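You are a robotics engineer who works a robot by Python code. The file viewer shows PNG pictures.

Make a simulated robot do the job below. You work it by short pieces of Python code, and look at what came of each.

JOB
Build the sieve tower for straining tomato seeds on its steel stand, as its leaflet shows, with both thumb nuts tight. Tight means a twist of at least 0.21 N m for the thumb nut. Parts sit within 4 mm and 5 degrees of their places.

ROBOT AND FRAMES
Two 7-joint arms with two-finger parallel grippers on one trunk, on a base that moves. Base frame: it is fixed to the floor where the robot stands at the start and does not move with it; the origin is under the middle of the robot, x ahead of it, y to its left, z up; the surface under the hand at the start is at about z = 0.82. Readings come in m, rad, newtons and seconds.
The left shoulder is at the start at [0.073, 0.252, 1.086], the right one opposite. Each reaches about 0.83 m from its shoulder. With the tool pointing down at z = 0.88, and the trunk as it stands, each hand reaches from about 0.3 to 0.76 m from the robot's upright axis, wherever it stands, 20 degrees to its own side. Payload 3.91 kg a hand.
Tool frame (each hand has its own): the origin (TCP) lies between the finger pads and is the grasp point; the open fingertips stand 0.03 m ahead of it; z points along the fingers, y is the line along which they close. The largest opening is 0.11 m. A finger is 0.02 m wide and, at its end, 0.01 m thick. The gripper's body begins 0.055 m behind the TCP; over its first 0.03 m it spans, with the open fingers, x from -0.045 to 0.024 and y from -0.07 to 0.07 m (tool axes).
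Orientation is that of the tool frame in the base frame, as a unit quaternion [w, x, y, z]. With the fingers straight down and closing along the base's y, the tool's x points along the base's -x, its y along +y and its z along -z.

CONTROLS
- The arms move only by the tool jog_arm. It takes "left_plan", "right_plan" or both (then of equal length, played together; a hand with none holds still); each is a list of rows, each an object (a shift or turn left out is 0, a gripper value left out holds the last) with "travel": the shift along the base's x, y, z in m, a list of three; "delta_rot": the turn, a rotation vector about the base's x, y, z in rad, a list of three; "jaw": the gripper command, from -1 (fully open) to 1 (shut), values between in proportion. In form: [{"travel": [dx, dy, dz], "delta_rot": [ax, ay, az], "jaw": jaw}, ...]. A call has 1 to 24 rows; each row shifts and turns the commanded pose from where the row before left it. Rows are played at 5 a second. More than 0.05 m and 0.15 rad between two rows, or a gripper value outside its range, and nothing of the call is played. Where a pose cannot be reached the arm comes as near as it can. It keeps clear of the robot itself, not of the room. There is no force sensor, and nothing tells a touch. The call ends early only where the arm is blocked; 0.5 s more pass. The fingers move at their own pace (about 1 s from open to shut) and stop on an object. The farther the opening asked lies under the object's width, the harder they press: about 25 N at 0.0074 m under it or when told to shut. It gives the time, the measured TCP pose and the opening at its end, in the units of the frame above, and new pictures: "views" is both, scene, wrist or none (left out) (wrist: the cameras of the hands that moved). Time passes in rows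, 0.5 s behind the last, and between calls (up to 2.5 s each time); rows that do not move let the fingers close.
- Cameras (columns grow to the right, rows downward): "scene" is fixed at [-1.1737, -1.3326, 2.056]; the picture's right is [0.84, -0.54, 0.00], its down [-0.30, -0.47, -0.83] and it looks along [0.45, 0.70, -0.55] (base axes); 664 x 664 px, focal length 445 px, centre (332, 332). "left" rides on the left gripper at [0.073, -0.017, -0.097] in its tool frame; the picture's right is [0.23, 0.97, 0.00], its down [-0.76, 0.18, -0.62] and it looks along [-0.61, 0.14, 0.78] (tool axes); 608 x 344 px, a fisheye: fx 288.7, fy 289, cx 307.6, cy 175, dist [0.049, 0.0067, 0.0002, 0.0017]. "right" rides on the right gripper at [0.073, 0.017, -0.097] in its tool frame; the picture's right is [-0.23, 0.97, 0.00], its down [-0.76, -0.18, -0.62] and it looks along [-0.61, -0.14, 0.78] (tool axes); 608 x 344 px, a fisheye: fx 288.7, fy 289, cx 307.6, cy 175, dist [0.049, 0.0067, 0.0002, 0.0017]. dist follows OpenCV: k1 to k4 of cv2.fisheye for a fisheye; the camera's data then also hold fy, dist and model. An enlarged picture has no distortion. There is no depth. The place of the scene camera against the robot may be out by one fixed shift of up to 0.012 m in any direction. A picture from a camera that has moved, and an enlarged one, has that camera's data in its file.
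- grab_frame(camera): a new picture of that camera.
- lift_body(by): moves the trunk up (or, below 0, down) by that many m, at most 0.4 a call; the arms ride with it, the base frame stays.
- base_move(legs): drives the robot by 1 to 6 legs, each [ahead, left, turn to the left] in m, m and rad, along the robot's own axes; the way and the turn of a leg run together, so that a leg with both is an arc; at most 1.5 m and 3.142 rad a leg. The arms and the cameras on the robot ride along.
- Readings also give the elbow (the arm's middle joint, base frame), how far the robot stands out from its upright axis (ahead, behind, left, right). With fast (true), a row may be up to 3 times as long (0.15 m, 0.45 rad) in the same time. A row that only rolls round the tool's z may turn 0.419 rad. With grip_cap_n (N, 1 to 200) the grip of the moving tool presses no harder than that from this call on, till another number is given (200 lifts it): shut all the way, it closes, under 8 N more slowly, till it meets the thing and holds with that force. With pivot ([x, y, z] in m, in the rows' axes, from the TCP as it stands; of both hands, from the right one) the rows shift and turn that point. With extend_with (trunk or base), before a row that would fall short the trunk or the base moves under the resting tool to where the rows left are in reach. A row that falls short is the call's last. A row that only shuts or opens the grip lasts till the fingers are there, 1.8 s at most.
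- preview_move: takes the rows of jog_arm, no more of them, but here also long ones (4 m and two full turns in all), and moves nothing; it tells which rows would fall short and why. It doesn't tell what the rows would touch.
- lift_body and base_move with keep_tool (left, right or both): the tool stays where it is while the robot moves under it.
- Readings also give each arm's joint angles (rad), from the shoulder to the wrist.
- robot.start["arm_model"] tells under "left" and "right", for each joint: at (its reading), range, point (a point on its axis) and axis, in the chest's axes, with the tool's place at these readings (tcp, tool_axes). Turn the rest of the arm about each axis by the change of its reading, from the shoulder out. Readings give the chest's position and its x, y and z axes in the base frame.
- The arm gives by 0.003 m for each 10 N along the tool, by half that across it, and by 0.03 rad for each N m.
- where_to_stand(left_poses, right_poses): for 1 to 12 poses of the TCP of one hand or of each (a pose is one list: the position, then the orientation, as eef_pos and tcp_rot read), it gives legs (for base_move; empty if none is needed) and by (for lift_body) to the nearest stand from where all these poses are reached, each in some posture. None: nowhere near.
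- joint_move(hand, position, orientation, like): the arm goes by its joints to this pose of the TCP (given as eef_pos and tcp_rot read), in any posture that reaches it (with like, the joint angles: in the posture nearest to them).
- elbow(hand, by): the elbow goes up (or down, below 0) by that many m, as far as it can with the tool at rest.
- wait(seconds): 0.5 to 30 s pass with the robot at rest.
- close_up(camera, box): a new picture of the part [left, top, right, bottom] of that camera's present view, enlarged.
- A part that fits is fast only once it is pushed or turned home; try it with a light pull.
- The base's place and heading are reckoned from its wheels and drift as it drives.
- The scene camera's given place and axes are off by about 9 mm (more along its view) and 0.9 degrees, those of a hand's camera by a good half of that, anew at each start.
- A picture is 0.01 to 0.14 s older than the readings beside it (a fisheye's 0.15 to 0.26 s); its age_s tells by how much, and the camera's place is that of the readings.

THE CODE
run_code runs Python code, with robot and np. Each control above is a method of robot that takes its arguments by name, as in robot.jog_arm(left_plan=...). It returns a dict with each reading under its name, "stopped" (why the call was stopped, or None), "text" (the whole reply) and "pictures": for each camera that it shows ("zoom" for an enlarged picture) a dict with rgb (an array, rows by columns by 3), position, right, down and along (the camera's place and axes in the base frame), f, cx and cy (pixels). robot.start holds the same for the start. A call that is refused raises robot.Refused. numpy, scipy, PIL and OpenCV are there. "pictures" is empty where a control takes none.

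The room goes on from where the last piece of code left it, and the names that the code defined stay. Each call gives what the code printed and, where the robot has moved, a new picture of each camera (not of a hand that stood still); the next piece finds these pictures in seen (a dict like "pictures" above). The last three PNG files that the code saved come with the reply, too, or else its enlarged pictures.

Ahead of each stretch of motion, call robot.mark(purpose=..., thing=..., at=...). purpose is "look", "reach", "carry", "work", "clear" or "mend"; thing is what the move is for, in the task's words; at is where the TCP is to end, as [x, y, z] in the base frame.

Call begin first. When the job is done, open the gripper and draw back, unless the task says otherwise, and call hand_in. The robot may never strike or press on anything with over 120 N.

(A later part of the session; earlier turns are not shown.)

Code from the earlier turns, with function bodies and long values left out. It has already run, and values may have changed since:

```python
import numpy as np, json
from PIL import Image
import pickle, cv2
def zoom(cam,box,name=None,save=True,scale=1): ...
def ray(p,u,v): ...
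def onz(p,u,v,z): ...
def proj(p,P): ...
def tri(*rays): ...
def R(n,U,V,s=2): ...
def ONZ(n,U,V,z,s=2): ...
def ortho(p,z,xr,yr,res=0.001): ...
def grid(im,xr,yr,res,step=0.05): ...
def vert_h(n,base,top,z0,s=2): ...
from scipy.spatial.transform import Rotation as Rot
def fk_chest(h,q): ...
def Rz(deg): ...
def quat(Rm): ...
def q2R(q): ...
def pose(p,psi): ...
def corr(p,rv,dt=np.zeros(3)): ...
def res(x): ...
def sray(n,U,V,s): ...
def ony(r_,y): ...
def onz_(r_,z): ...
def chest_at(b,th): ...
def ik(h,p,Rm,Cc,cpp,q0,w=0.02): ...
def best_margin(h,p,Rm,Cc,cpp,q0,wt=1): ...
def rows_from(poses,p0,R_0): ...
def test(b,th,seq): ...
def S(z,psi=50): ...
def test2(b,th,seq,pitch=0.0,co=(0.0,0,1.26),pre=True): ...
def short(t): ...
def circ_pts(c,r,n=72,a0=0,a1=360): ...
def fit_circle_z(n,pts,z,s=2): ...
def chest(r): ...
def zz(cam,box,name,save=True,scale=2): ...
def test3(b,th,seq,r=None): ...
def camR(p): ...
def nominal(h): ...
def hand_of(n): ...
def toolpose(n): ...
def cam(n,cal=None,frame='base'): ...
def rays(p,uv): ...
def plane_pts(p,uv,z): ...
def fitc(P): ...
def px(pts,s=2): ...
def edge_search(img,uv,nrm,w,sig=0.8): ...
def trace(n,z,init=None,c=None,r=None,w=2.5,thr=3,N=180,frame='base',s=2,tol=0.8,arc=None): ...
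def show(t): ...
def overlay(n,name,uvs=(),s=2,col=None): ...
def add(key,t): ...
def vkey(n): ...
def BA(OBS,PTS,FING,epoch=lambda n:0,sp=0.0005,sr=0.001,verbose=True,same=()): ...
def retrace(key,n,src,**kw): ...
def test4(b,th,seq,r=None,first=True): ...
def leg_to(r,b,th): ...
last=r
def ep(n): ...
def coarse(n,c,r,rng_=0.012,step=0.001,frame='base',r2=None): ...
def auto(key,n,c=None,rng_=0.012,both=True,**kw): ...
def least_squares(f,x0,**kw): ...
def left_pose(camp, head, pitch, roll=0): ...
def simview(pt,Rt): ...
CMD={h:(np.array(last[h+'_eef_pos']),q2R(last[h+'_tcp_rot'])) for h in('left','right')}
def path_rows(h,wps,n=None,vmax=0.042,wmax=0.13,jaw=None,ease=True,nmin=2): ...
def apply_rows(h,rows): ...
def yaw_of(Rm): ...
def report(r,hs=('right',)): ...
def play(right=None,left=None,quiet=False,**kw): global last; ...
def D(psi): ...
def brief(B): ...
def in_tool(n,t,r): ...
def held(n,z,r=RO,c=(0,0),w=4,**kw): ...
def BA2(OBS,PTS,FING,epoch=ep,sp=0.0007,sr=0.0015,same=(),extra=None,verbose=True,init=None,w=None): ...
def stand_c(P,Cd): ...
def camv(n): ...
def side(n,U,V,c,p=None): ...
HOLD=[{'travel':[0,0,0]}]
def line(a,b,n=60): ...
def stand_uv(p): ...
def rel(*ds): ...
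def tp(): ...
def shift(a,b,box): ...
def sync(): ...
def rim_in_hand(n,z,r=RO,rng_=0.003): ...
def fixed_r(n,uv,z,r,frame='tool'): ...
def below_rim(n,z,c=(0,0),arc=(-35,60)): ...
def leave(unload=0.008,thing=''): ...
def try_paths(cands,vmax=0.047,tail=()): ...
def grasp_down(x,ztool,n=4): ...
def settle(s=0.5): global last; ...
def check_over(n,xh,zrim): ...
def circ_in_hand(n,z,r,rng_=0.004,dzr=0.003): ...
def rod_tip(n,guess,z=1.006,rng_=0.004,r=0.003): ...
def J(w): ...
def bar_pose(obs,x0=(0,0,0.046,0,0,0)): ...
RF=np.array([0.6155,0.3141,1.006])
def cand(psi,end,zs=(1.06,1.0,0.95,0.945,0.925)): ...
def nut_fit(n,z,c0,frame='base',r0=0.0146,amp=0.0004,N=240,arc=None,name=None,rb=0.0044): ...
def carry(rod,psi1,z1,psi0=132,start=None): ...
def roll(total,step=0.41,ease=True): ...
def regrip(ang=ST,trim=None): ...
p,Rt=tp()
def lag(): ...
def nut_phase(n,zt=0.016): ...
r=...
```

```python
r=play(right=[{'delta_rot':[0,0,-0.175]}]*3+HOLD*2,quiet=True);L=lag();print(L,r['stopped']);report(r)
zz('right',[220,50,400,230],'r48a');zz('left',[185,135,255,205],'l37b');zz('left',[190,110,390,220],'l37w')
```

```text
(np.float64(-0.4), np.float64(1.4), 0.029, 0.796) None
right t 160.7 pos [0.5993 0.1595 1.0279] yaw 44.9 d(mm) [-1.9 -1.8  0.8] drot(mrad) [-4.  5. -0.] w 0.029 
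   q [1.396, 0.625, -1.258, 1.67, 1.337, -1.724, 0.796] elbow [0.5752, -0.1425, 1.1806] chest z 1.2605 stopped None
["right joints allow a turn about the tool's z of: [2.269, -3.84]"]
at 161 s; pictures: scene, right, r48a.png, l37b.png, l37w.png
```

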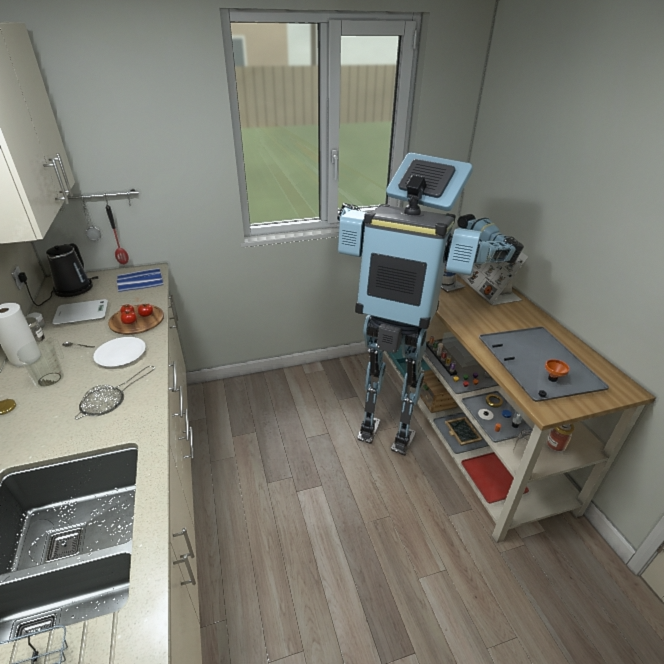

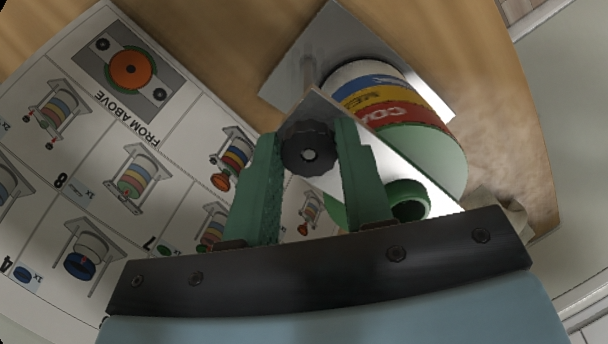

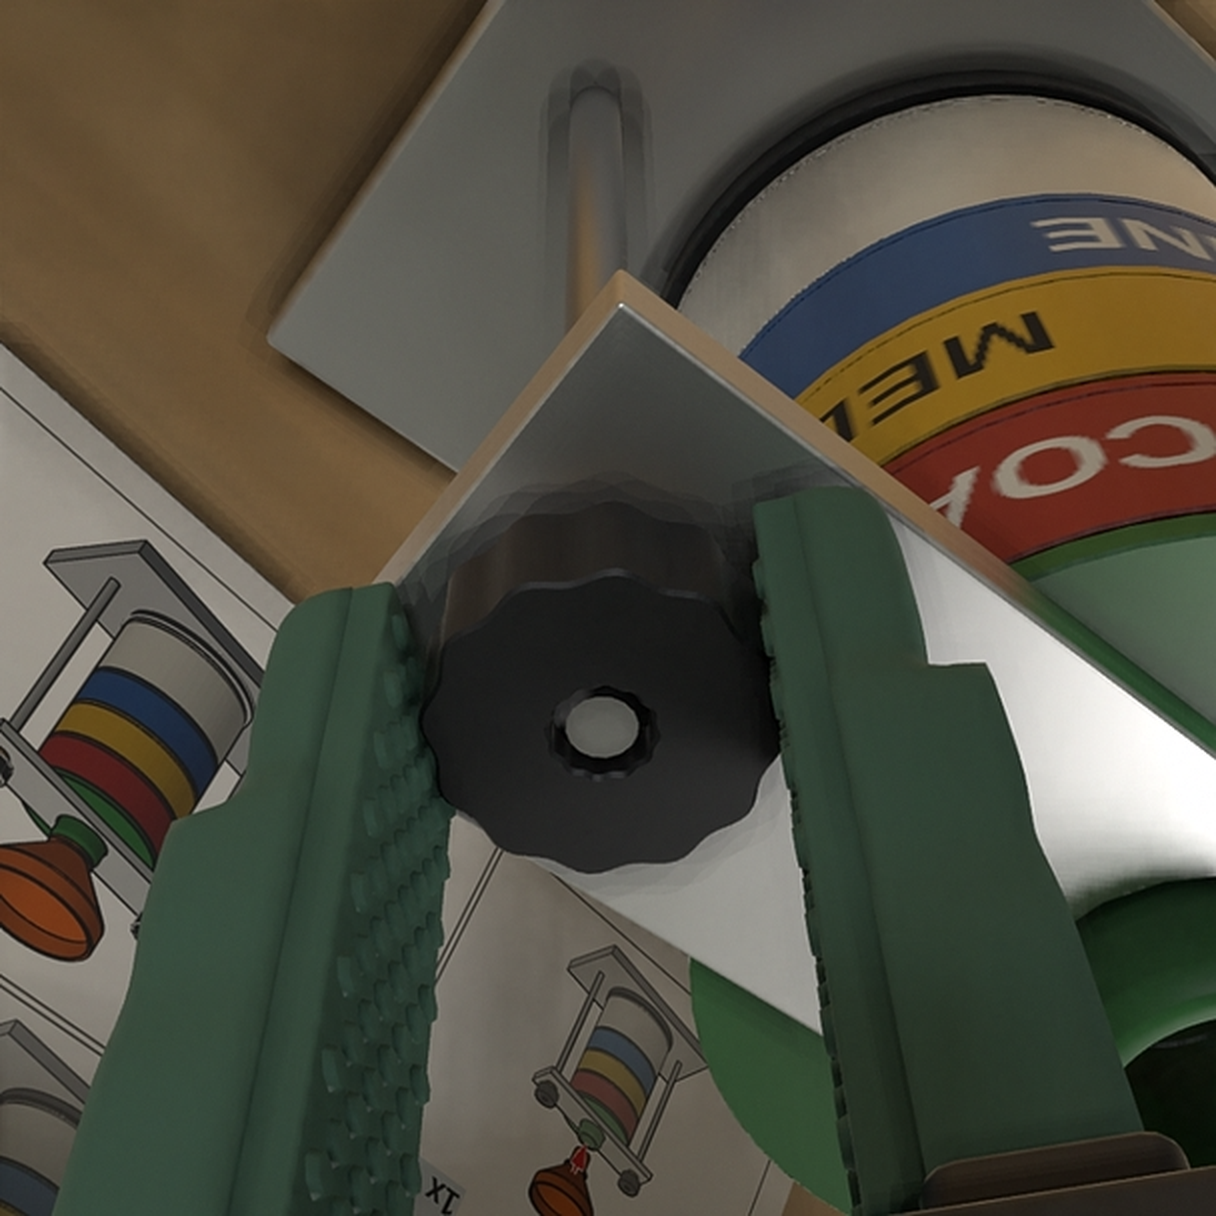

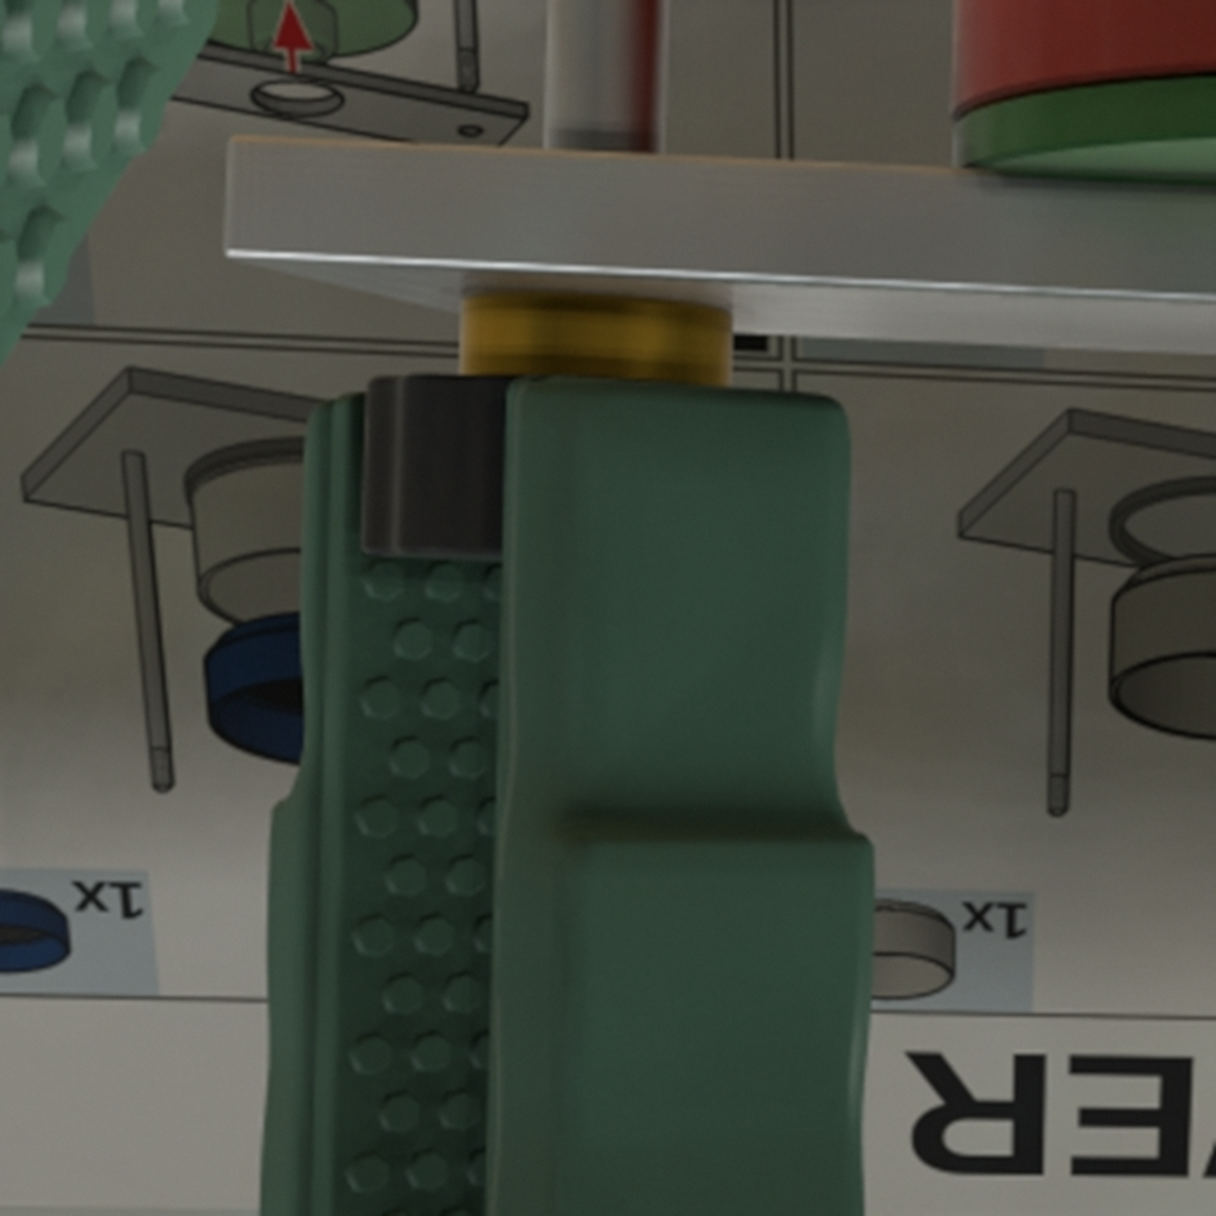

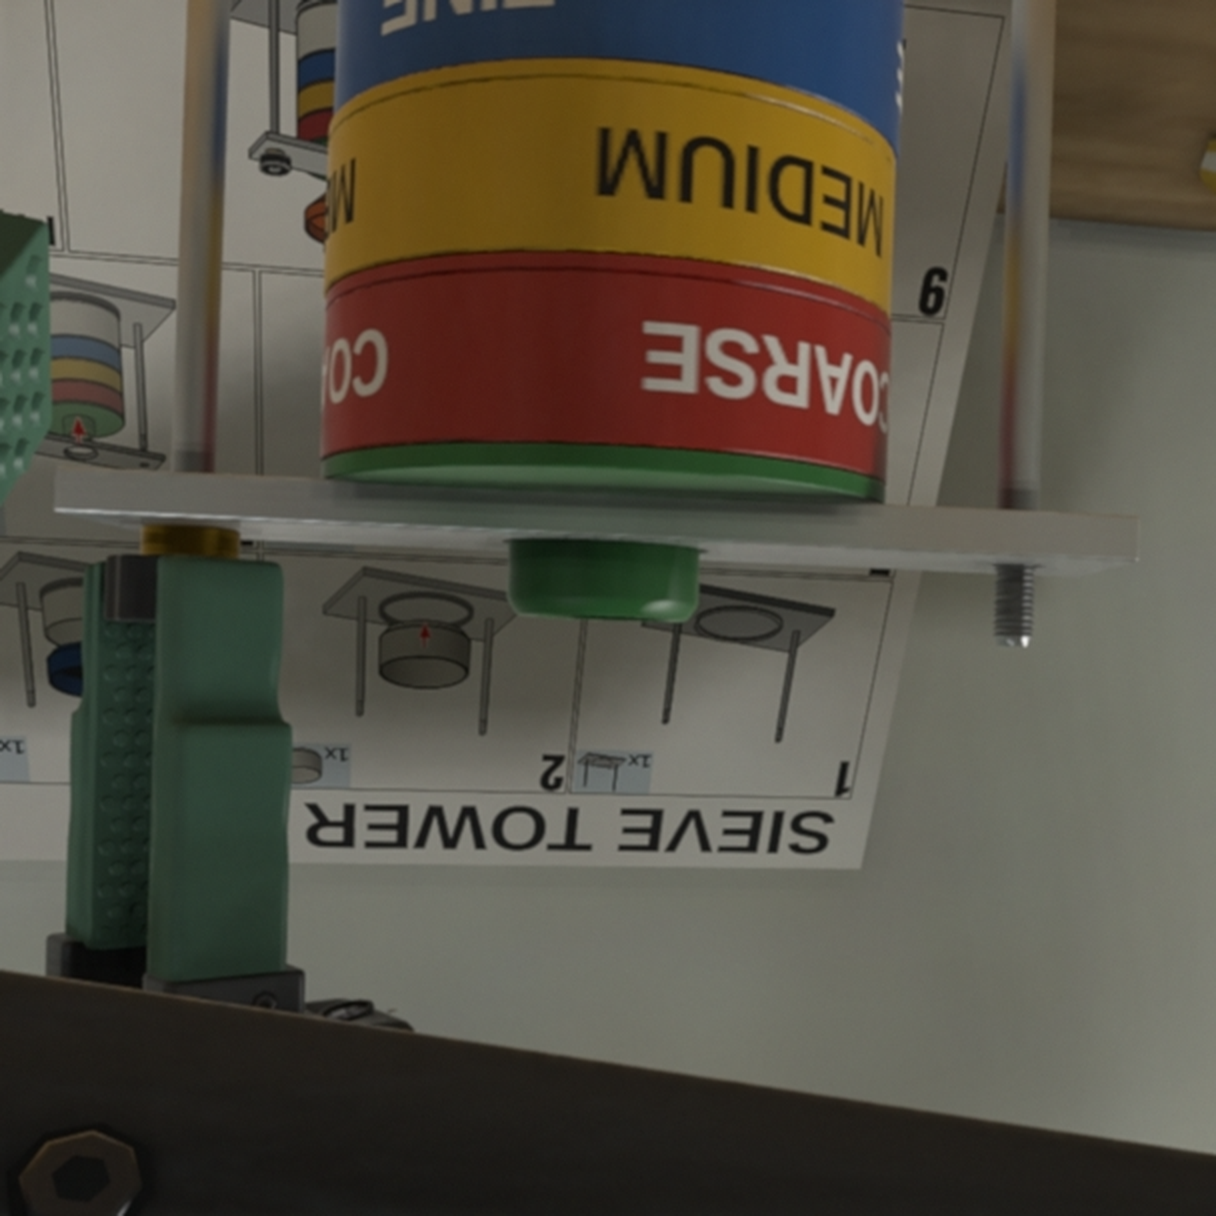

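```python
pb=cam('r35a')
im=ortho(pb,0.832,(0.20,0.32),(-0.72,-0.58),0.00015)
def o2(P): return (int(round((-0.58-P[1])/0.00015)),int(round((0.32-P[0])/0.00015)))
N2=np.array([0.2553,-0.6644,0.841]);im=im.copy()
R_=D(116.6)
for s in (1,-1):
    q=[N2+R_@np.array([a,s*b,0]) for a,b in((-.01,.021),(.01,.021),(.01,.031),(-.01,.031))]
    cv2.polylines(im,[np.array([o2(P) for P in q])],True,(0,255,255),1)
cv2.circle(im,o2(N2),100,(255,0,255),1)
Image.fromarray(im).save('on2b.png')
p=CMD['right'][0];ps=np.linspace(44.9,116.6,7)
wps=[((p[0],p[1],p[2]+0.028),D(44.9)),((0.597,0.085,1.055),D(ps[1])),((0.595,-0.03,1.0),D(ps[2])),((0.555,-0.26,0.95),D(ps[3])),((0.40,-0.465,0.945),D(ps[5])),((0.278,-0.61,0.92),D(116.6)),((N2[0]+0.001,N2[1]-0.002,0.885),D(116.6))]
rows=path_rows('right',wps,vmax=0.049);print(len(rows));print(robot.preview_move(right_plan=rows[:24])['text'])
```

```text
23
every row is in reach
at 161 s; pictures: scene, on2b.png
```

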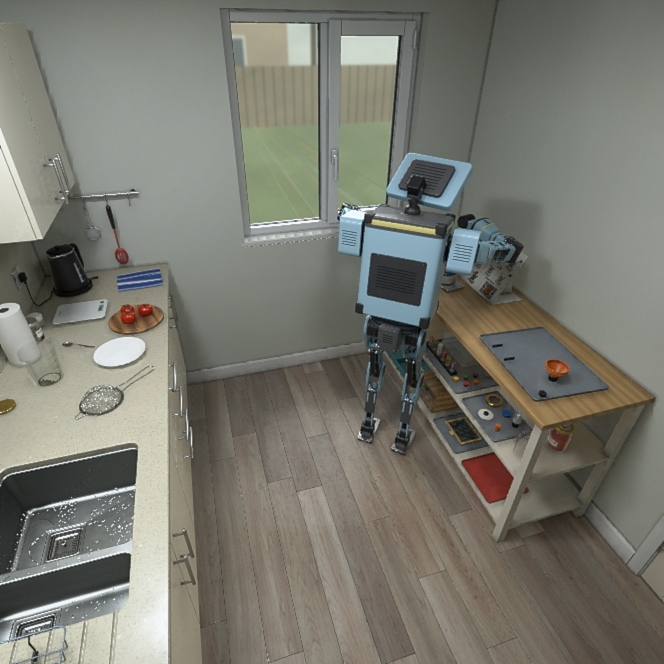

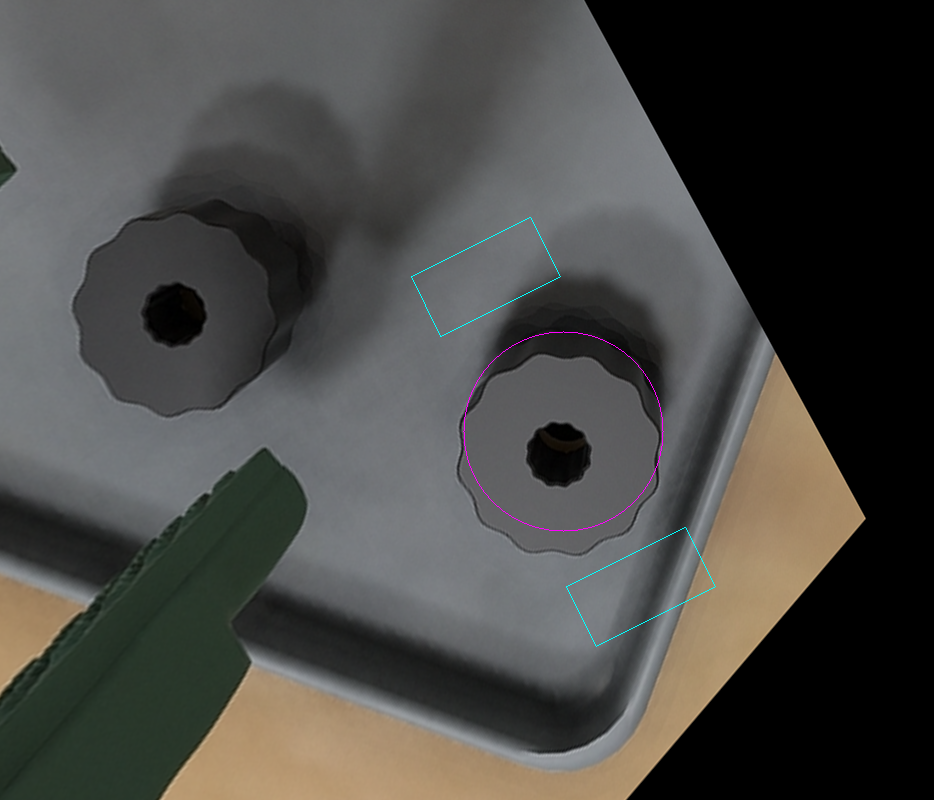

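```python
p=CMD['right'][0];ps=np.linspace(44.9,86.6,7)
wps=[((p[0],p[1],p[2]+0.028),D(44.9)),((0.597,0.085,1.055),D(ps[1])),((0.595,-0.03,1.0),D(ps[2])),((0.555,-0.26,0.95),D(ps[3])),((0.40,-0.465,0.945),D(ps[5])),((0.278,-0.61,0.92),D(86.6)),((N2[0]+0.001,N2[1]-0.002,0.885),D(86.6))]
rows=path_rows('right',wps,vmax=0.049);print(len(rows),[np.round(r_['travel'],4) for r_ in rows[:3]])
pv=robot.preview_move(right_plan=rows)['text'];print(pv)
if pv.startswith('every'):
    robot.mark(purpose='clear',thing='first thumb nut',at=[float(p[0]),float(p[1]),float(p[2]+0.028)])
    play(right=[{'jaw':J(0.042)}],quiet=True)
    robot.mark(purpose='reach',thing='second thumb nut',at=[float(N2[0]),float(N2[1]),0.859])
    r=play(right=rows+HOLD)
    print(tp()[0])
    zz('right',[220,50,400,230],'r49a');zz('left',[190,110,390,220],'l38w')
```

```text
22 [array([0.    , 0.    , 0.0244]), array([-0.0026, -0.0416,  0.0035]), array([-0.002 , -0.0486, -0.0017])]
every row is in reach
right t 166.5 pos [ 0.2562 -0.6688  0.8881] yaw 86.5 d(mm) [-0.1 -2.4  3.1] drot(mrad) [ 1. -4. -2.] w 0.0417 
   q [1.48, 2.519, -2.416, 1.312, 2.189, -0.735, -2.494] elbow [0.1554, -0.4727, 1.2927] chest z 1.2601 stopped None
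["right joints allow a turn about the tool's z of: [5.585, -0.524]"]
[ 0.2575 -0.6697  0.887 ]
at 167 s; pictures: scene, right, r49a.png, l38w.png
```

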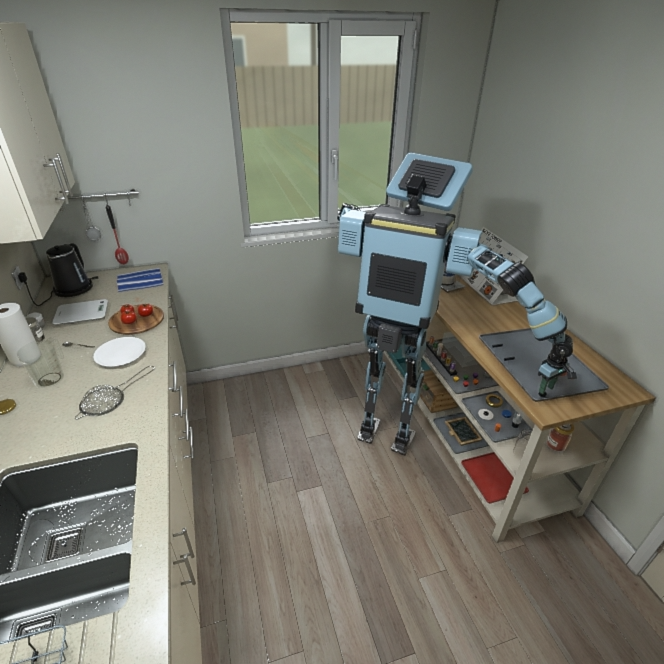

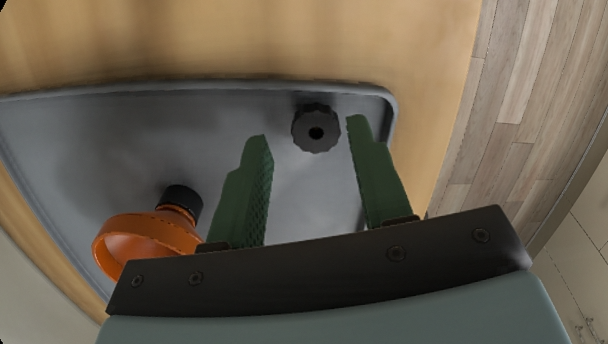

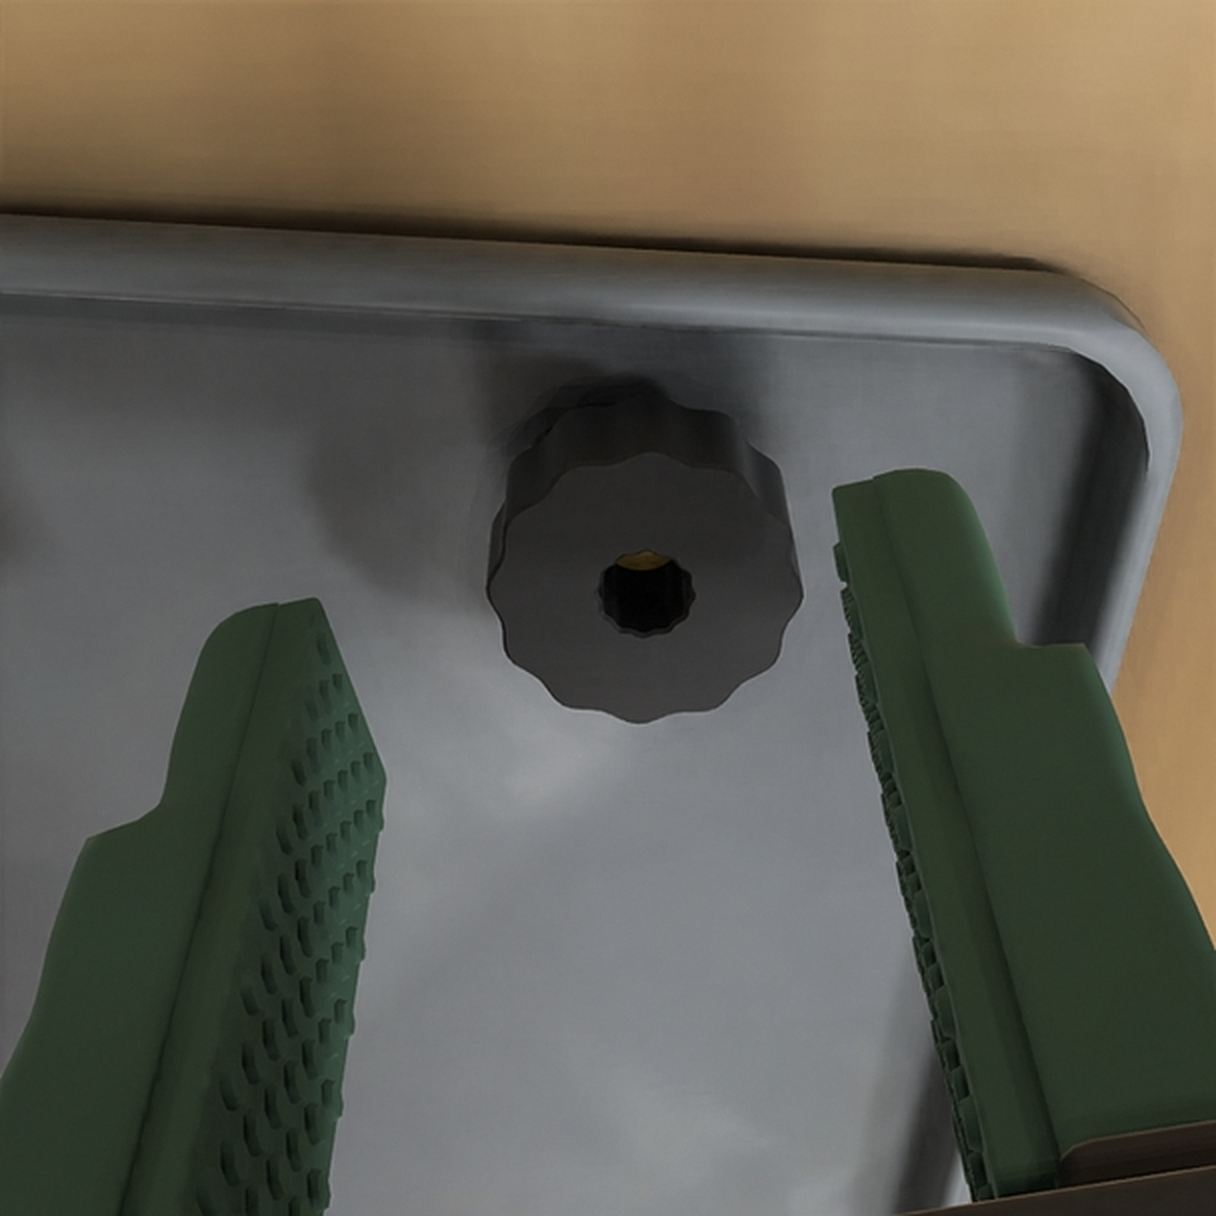

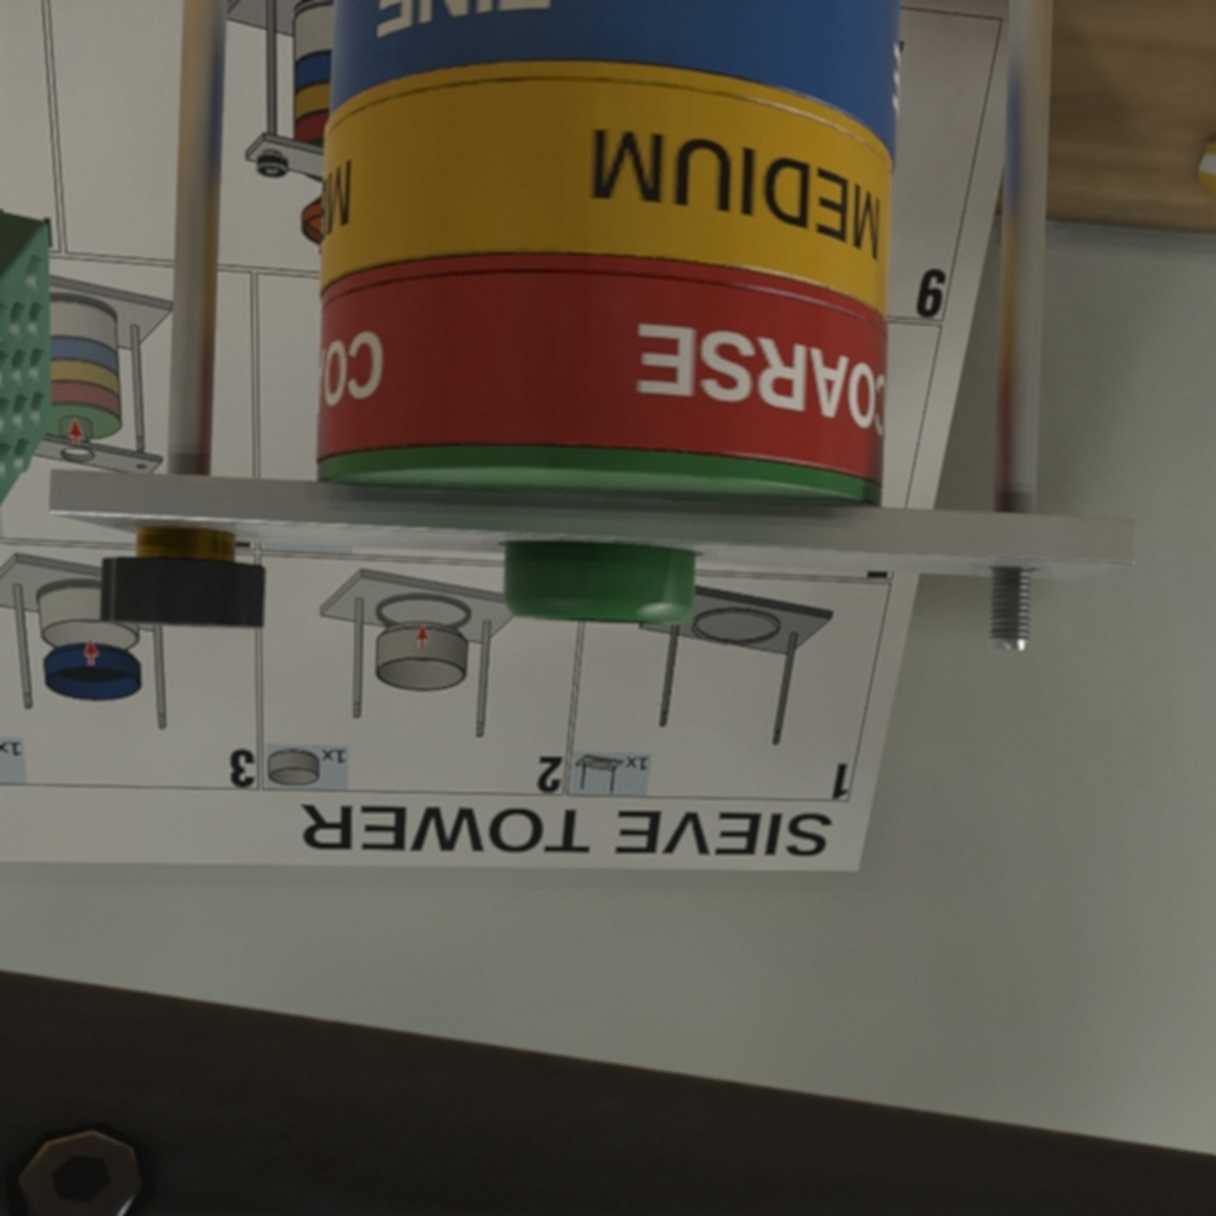

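```python
Rt,pt=toolpose('r49a');pb=cam('r49a')
tips=px([[652,452],[730,472],[786,526],[802,595],[774,664],[714,708],[640,722],[566,704],[509,657],[490,590],[510,520],[571,468]])
for z in (0.840,0.841,0.842):
    Q=plane_pts(pb,tips,z)[0];c,r_=fitc(Q);ang=np.degrees(np.angle(np.exp(12j*np.arctan2(Q[:,1]-c[1],Q[:,0]-c[0])).mean()))/12
    print(z,c,round(r_,5),round(ang,1),Rt.T@(np.r_[c,z]-pt),plane_pts(cam('r35a'),px([[903,316]]),z)[0][0])
```

```text
0.84 [ 0.2544 -0.6633] 0.01478 11.9 [-0.0061  0.0037  0.047 ] [ 0.2551 -0.6645  0.84  ]
0.841 [ 0.2543 -0.6638] 0.01468 11.9 [-0.0056  0.0038  0.046 ] [ 0.2555 -0.6645  0.841 ]
0.842 [ 0.2541 -0.6644] 0.01458 11.9 [-0.005   0.0038  0.045 ] [ 0.2559 -0.6646  0.842 ]
at 167 s; pictures: none, as the robot has not moved
```

```python
x=np.array([-0.0053,0.0038,0.0455])
p=sync();R_=CMD['right'][1];off=R_@np.array([x[0],x[1],0]);dz=x[2]-0.0185
rows=rel(off*0.85+[0,0,-0.001],off*0.15+[0,0,-0.003],[0,0,-(dz-0.004)*0.4],[0,0,-(dz-0.004)*0.4],[0,0,-(dz-0.004)*0.2])
r=play(right=rows+HOLD)
zz('right',[220,50,400,230],'r50a')
Rt,pt=toolpose('r50a');print(pt,Rt.T@(np.array([0.2542,-0.6641,0.8415])-pt))
```

```text
right t 167.9 pos [ 0.2544 -0.6608  0.8594] yaw 86.5 d(mm) [ 0.4  3.4 -0.6] drot(mrad) [ 1. -4. -2.] w 0.0417 
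   q [1.536, 2.498, -2.492, 1.297, 2.187, -0.677, -2.492] elbow [0.1603, -0.4757, 1.2775] chest z 1.2604 stopped None
["right joints allow a turn about the tool's z of: [5.585, -0.524]"]
[ 0.2542 -0.6614  0.857 ] [ 0.0027 -0.0001  0.0155]
at 168 s; pictures: scene, right, r50a.png
```

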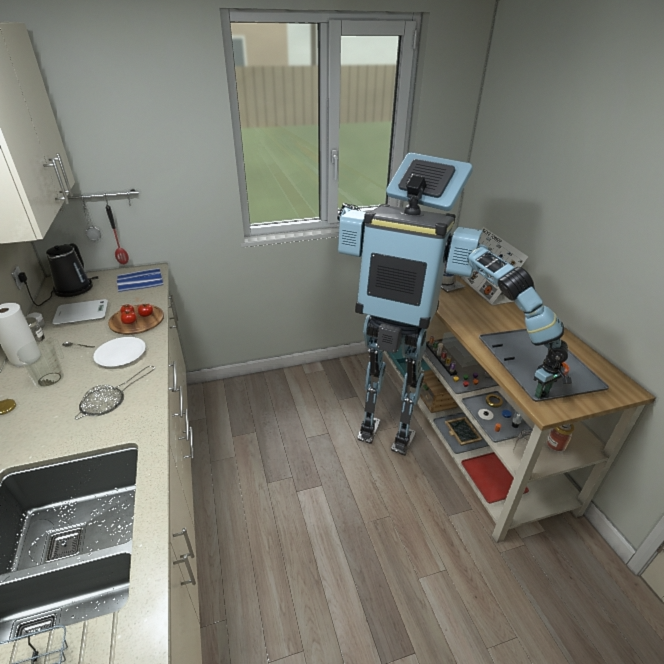

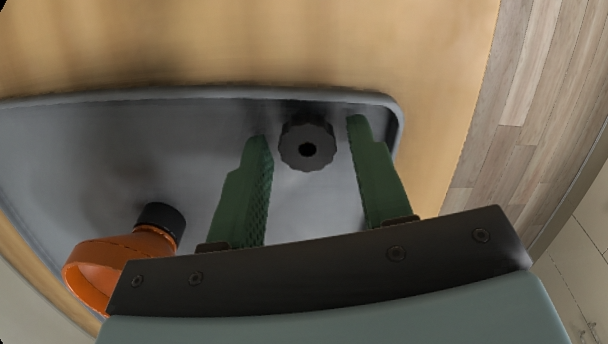

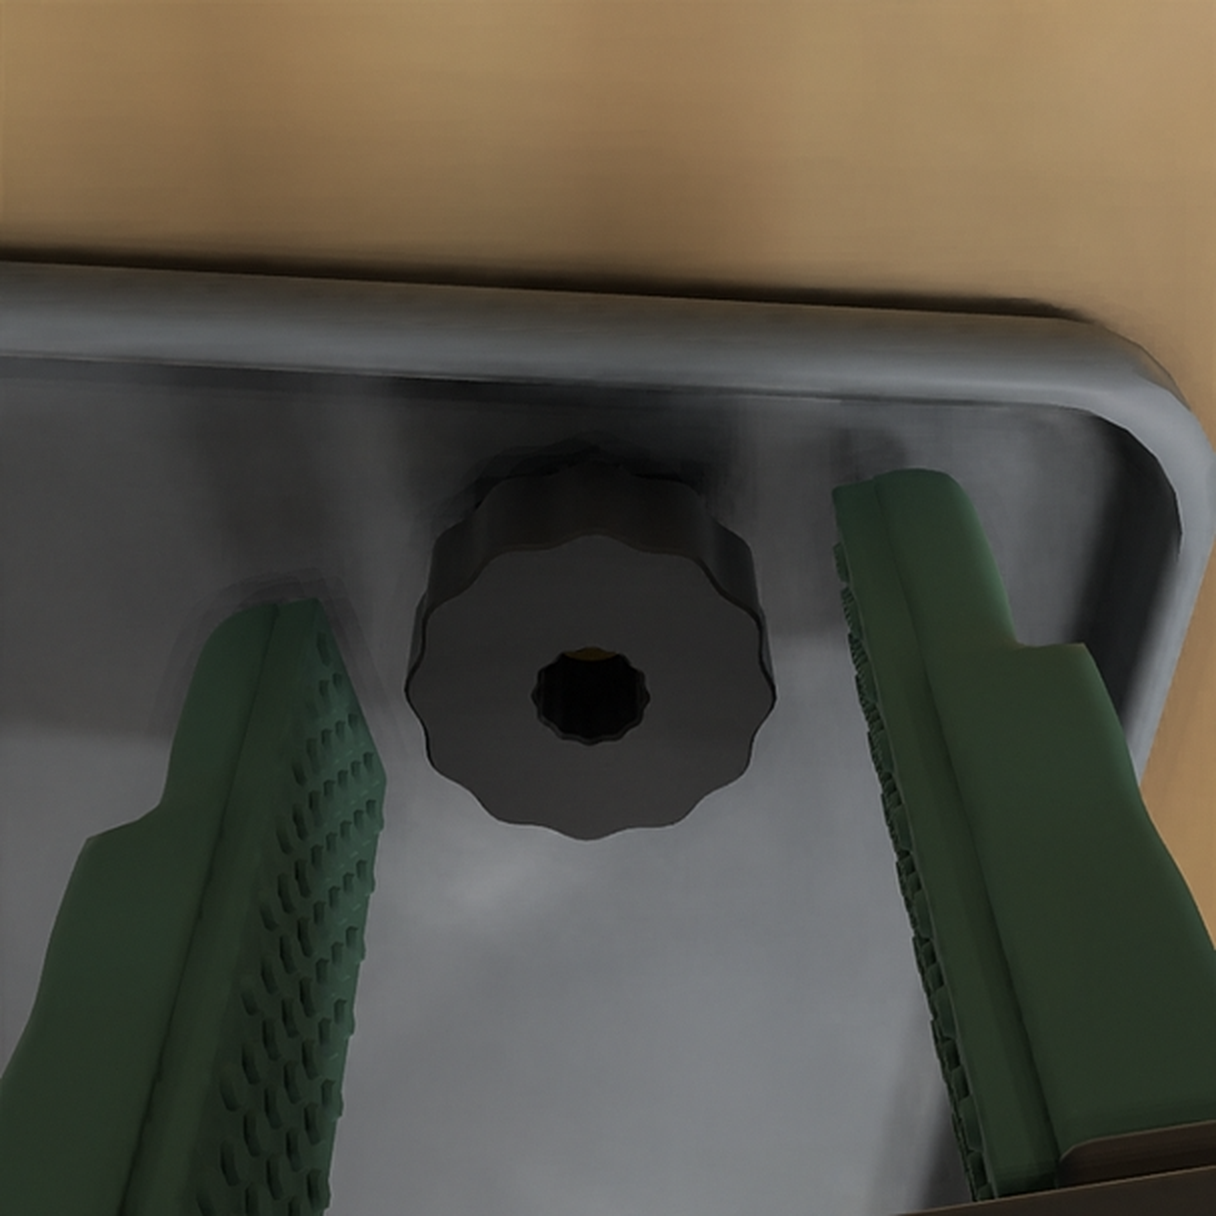

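```python
pc=cam('r50a',frame='tool')
tips=px([[596,534],[692,555],[755,617],[773,697],[745,775],[676,823],[588,839],[500,819],[434,768],[409,692],[430,611],[499,550]])
for z in (0.015,0.016,0.017,0.018):
    c,r_=fitc(plane_pts(pc,tips,z)[0]);print(z,c,r_)
pc=cam('r47a',frame='tool')
t1=px([[617,573],[704,594],[754,810],[680,860],[594,874],[507,852],[444,798],[424,724],[447,646],[521,590]])
for z in (0.017,0.018,0.019):
    c,r_=fitc(plane_pts(pc,t1,z)[0]);print('n1',z,c,r_)
```

```text
0.015 [0.0044 0.0007] 0.014246800195254651
0.016 [0.0037 0.0006] 0.01436874450535674
0.017 [0.0031 0.0004] 0.014490688815458822
0.018 [0.0024 0.0003] 0.014612633125560897
n1 0.017 [-0.0006  0.0007] 0.014637543281284335
n1 0.018 [-0.0013  0.0005] 0.01476072342404755
n1 0.019 [-0.002   0.0004] 0.014883903566810765
at 168 s; pictures: none, as the robot has not moved
```

```python
off=CMD['right'][1]@np.array([0.0032,0.0003,-0.0005])
r=play(right=rel(off)+HOLD+[{'jaw':1.0}])
zz('right',[220,50,400,230],'r51a')
print(toolpose('r51a')[1])
sync()
def carry2(rod,psi1,z1,psi0=86.6):
    s=CMD['right'][0]
    f=lambda u:D(psi0+(psi1-psi0)*u)
    return [((s[0],s[1]+0.001,s[2]+0.023),f(0)),((0.283,-0.605,0.92),f(0.03)),((0.405,-0.455,0.945),f(0.17)),((0.552,-0.255,0.955),f(0.38)),((0.592,-0.04,1.0),f(0.6)),((0.599,0.10,1.064),f(0.76)),((rod[0],rod[1],z1),f(1))]
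for psi in (260,250):
    wps=carry2(RF,psi,1.069)
    rows=path_rows('right',wps,vmax=0.0499,wmax=0.149);print(len(rows))
    print(robot.preview_move(right_plan=rows[:24])['text'])
```

```text
right t 168.8 pos [ 0.2521 -0.6635  0.8606] yaw 86.5 d(mm) [-1.5  3.9  0.1] drot(mrad) [ 1. -4. -2.] w 0.0289 
   q [1.545, 2.499, -2.489, 1.278, 2.189, -0.691, -2.505] elbow [0.1594, -0.4771, 1.2751] chest z 1.2604 stopped None
["right joints allow a turn about the tool's z of: [5.585, -0.524]"]
[ 0.2525 -0.6654  0.8585]
26
right hand would fall short: row 22, 23, 24 (row 22: joint 1, 2 at its end (1 is at the shoulder); short by 0.016 m and 0.052 rad; another posture of the arm reaches the last pose; with extend_with the robot looks for a place from which the rows are in reach)
25
every row is in reach
at 169 s; pictures: scene, right, r51a.png
```

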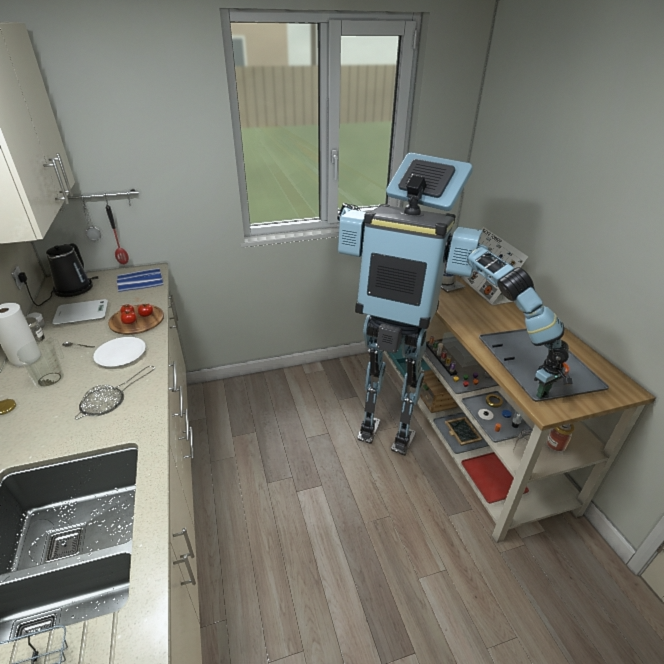

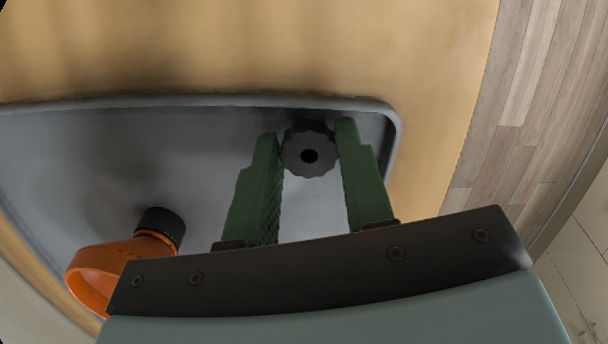

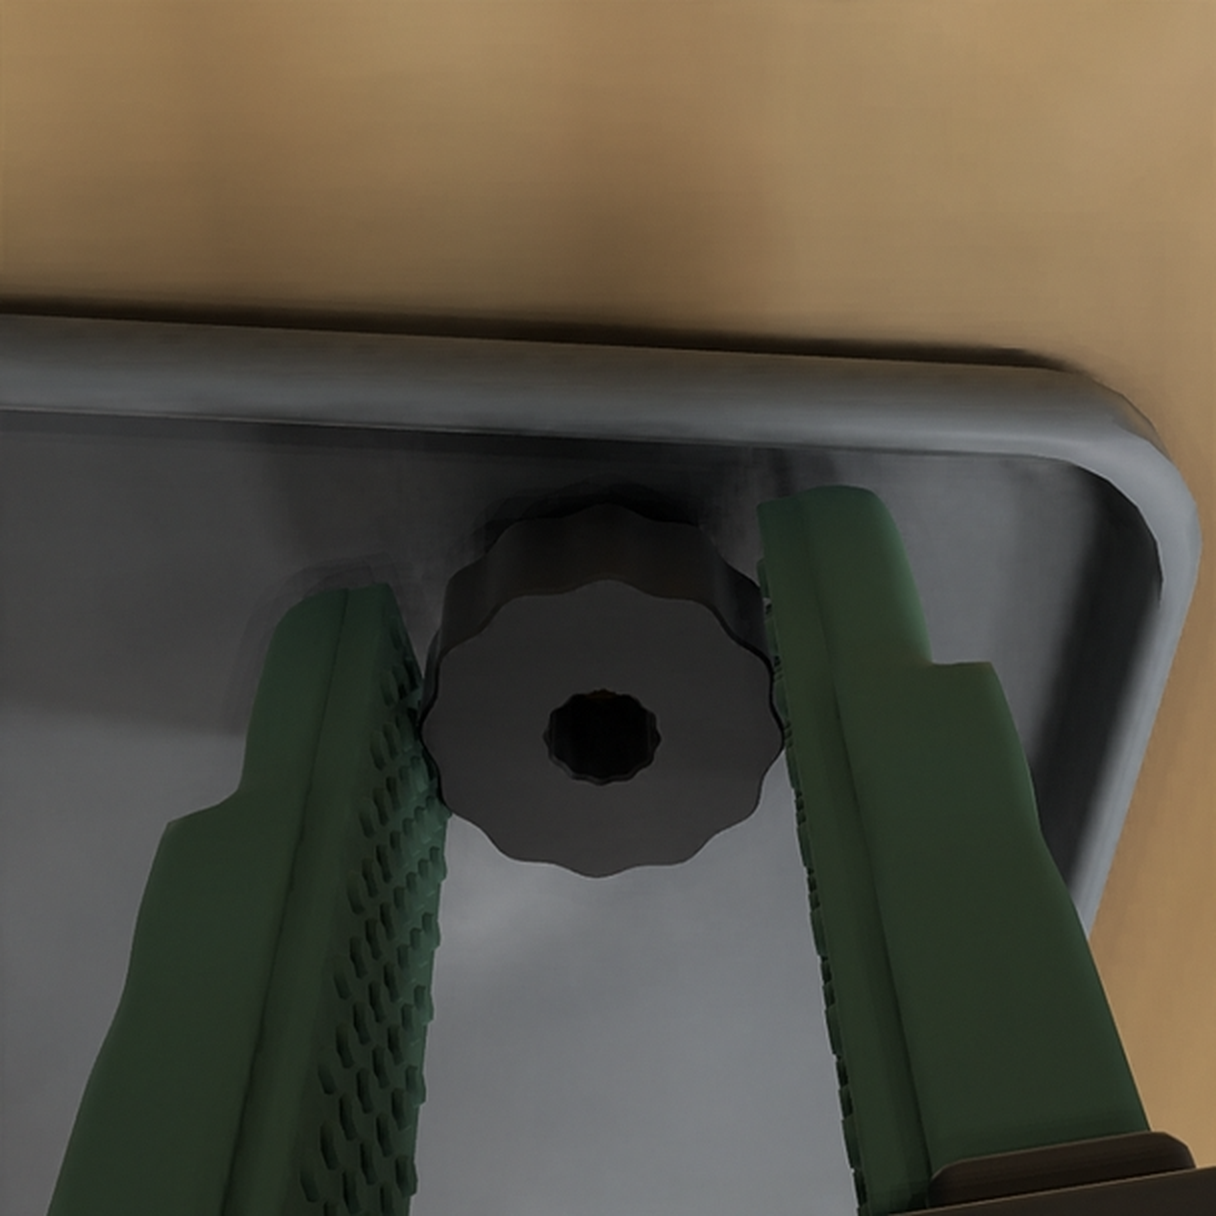

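```python
def carry2(rod,psi1,z1,psi0=86.6,us=(0.03,0.17,0.38,0.6,0.76)):
    s=CMD['right'][0]
    f=lambda u:D(psi0+(psi1-psi0)*u)
    return [((s[0],s[1]+0.001,s[2]+0.023),f(0)),((0.286,-0.605,0.918),f(us[0])),((0.41,-0.45,0.94),f(us[1])),((0.55,-0.25,0.95),f(us[2])),((0.592,-0.04,0.998),f(us[3])),((0.600,0.105,1.062),f(us[4])),((rod[0],rod[1],z1),f(1))]
good=None
for psi in (245,238,230):
    wps=carry2(RF,psi,1.068,us=(0.04,0.19,0.41,0.63,0.79))
    rows=path_rows('right',wps,vmax=0.0499,wmax=0.149,n=24)
    mx=max(np.linalg.norm(r_['travel']) for r_ in rows),max(np.linalg.norm(r_['delta_rot']) for r_ in rows)
    print(psi,mx,np.round(rows[0]['travel'],4))
    print(robot.preview_move(right_plan=rows)['text'])
```

```text
245 (np.float64(0.05074678078207598), np.float64(0.14639286429206594)) [0.0001 0.0014 0.0253]
every row is in reach
238 (np.float64(0.05074678078207598), np.float64(0.13992348266299742)) [0.0001 0.0014 0.0253]
every row is in reach
230 (np.float64(0.05074678078207598), np.float64(0.13252990365834758)) [0.0001 0.0014 0.0253]
every row is in reach
at 169 s; pictures: scene
```

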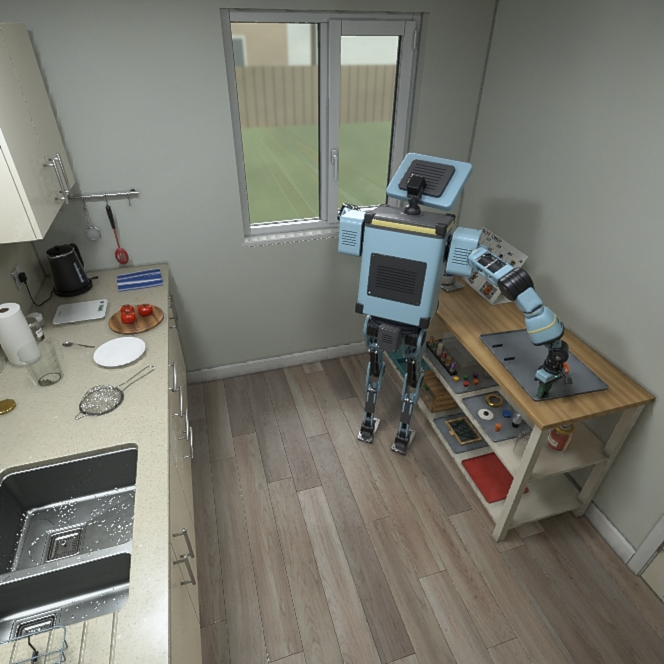

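```python
wps=carry2(RF,245,1.068,us=(0.04,0.19,0.41,0.63,0.79))
fine=path_rows('right',wps,vmax=0.0499,wmax=0.149,n=458,ease=False)
cnt=[10]+[20]*21+[18,10];assert sum(cnt)==458
rows=[];i=0
for c_ in cnt:
    rows.append({'travel':[float(v) for v in np.sum([f['travel'] for f in fine[i:i+c_]],0)],'delta_rot':[float(v) for v in np.sum([f['delta_rot'] for f in fine[i:i+c_]],0)]});i+=c_
mx=max(np.linalg.norm(r_['travel']) for r_ in rows),max(np.linalg.norm(r_['delta_rot']) for r_ in rows);print(mx)
pv=robot.preview_move(right_plan=rows)['text'];print(pv)
if pv.startswith('every') and mx[0]<0.05:
    robot.mark(purpose='carry',thing='second thumb nut',at=[float(RF[0]),float(RF[1]),1.031])
    r=play(right=rows);settle(0.5);report(last)
    print(tp()[0])
    zz('right',[220,50,400,230],'r52a');zz('left',[300,130,410,230],'l39b')
```

```text
(np.float64(0.04974930046134768), np.float64(0.143345761745112))
every row is in reach
right t 174.2 pos [0.6152 0.3147 1.0707] yaw -115.1 d(mm) [-0.3  0.6  2.7] drot(mrad) [ 4.  0. -1.] w 0.0291 
   q [1.574, 0.126, -1.276, 0.972, 1.302, -1.717, -2.876] elbow [0.5307, 0.0168, 1.2207] chest z 1.2597 stopped None
["right joints allow a turn about the tool's z of: [6.109, 0.0]"]
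right t 174.7 pos [0.615  0.3147 1.0703] yaw -115.2 d(mm) [-0.5  0.6  2.3] drot(mrad) [ 7. -0. -3.] w 0.0291 
   q [1.573, 0.126, -1.274, 0.972, 1.302, -1.717, -2.876] elbow [0.5312, 0.0203, 1.2218] chest z 1.2597 stopped None
[0.6142 0.3139 1.069 ]
at 175 s; pictures: scene, right, r52a.png, l39b.png
```

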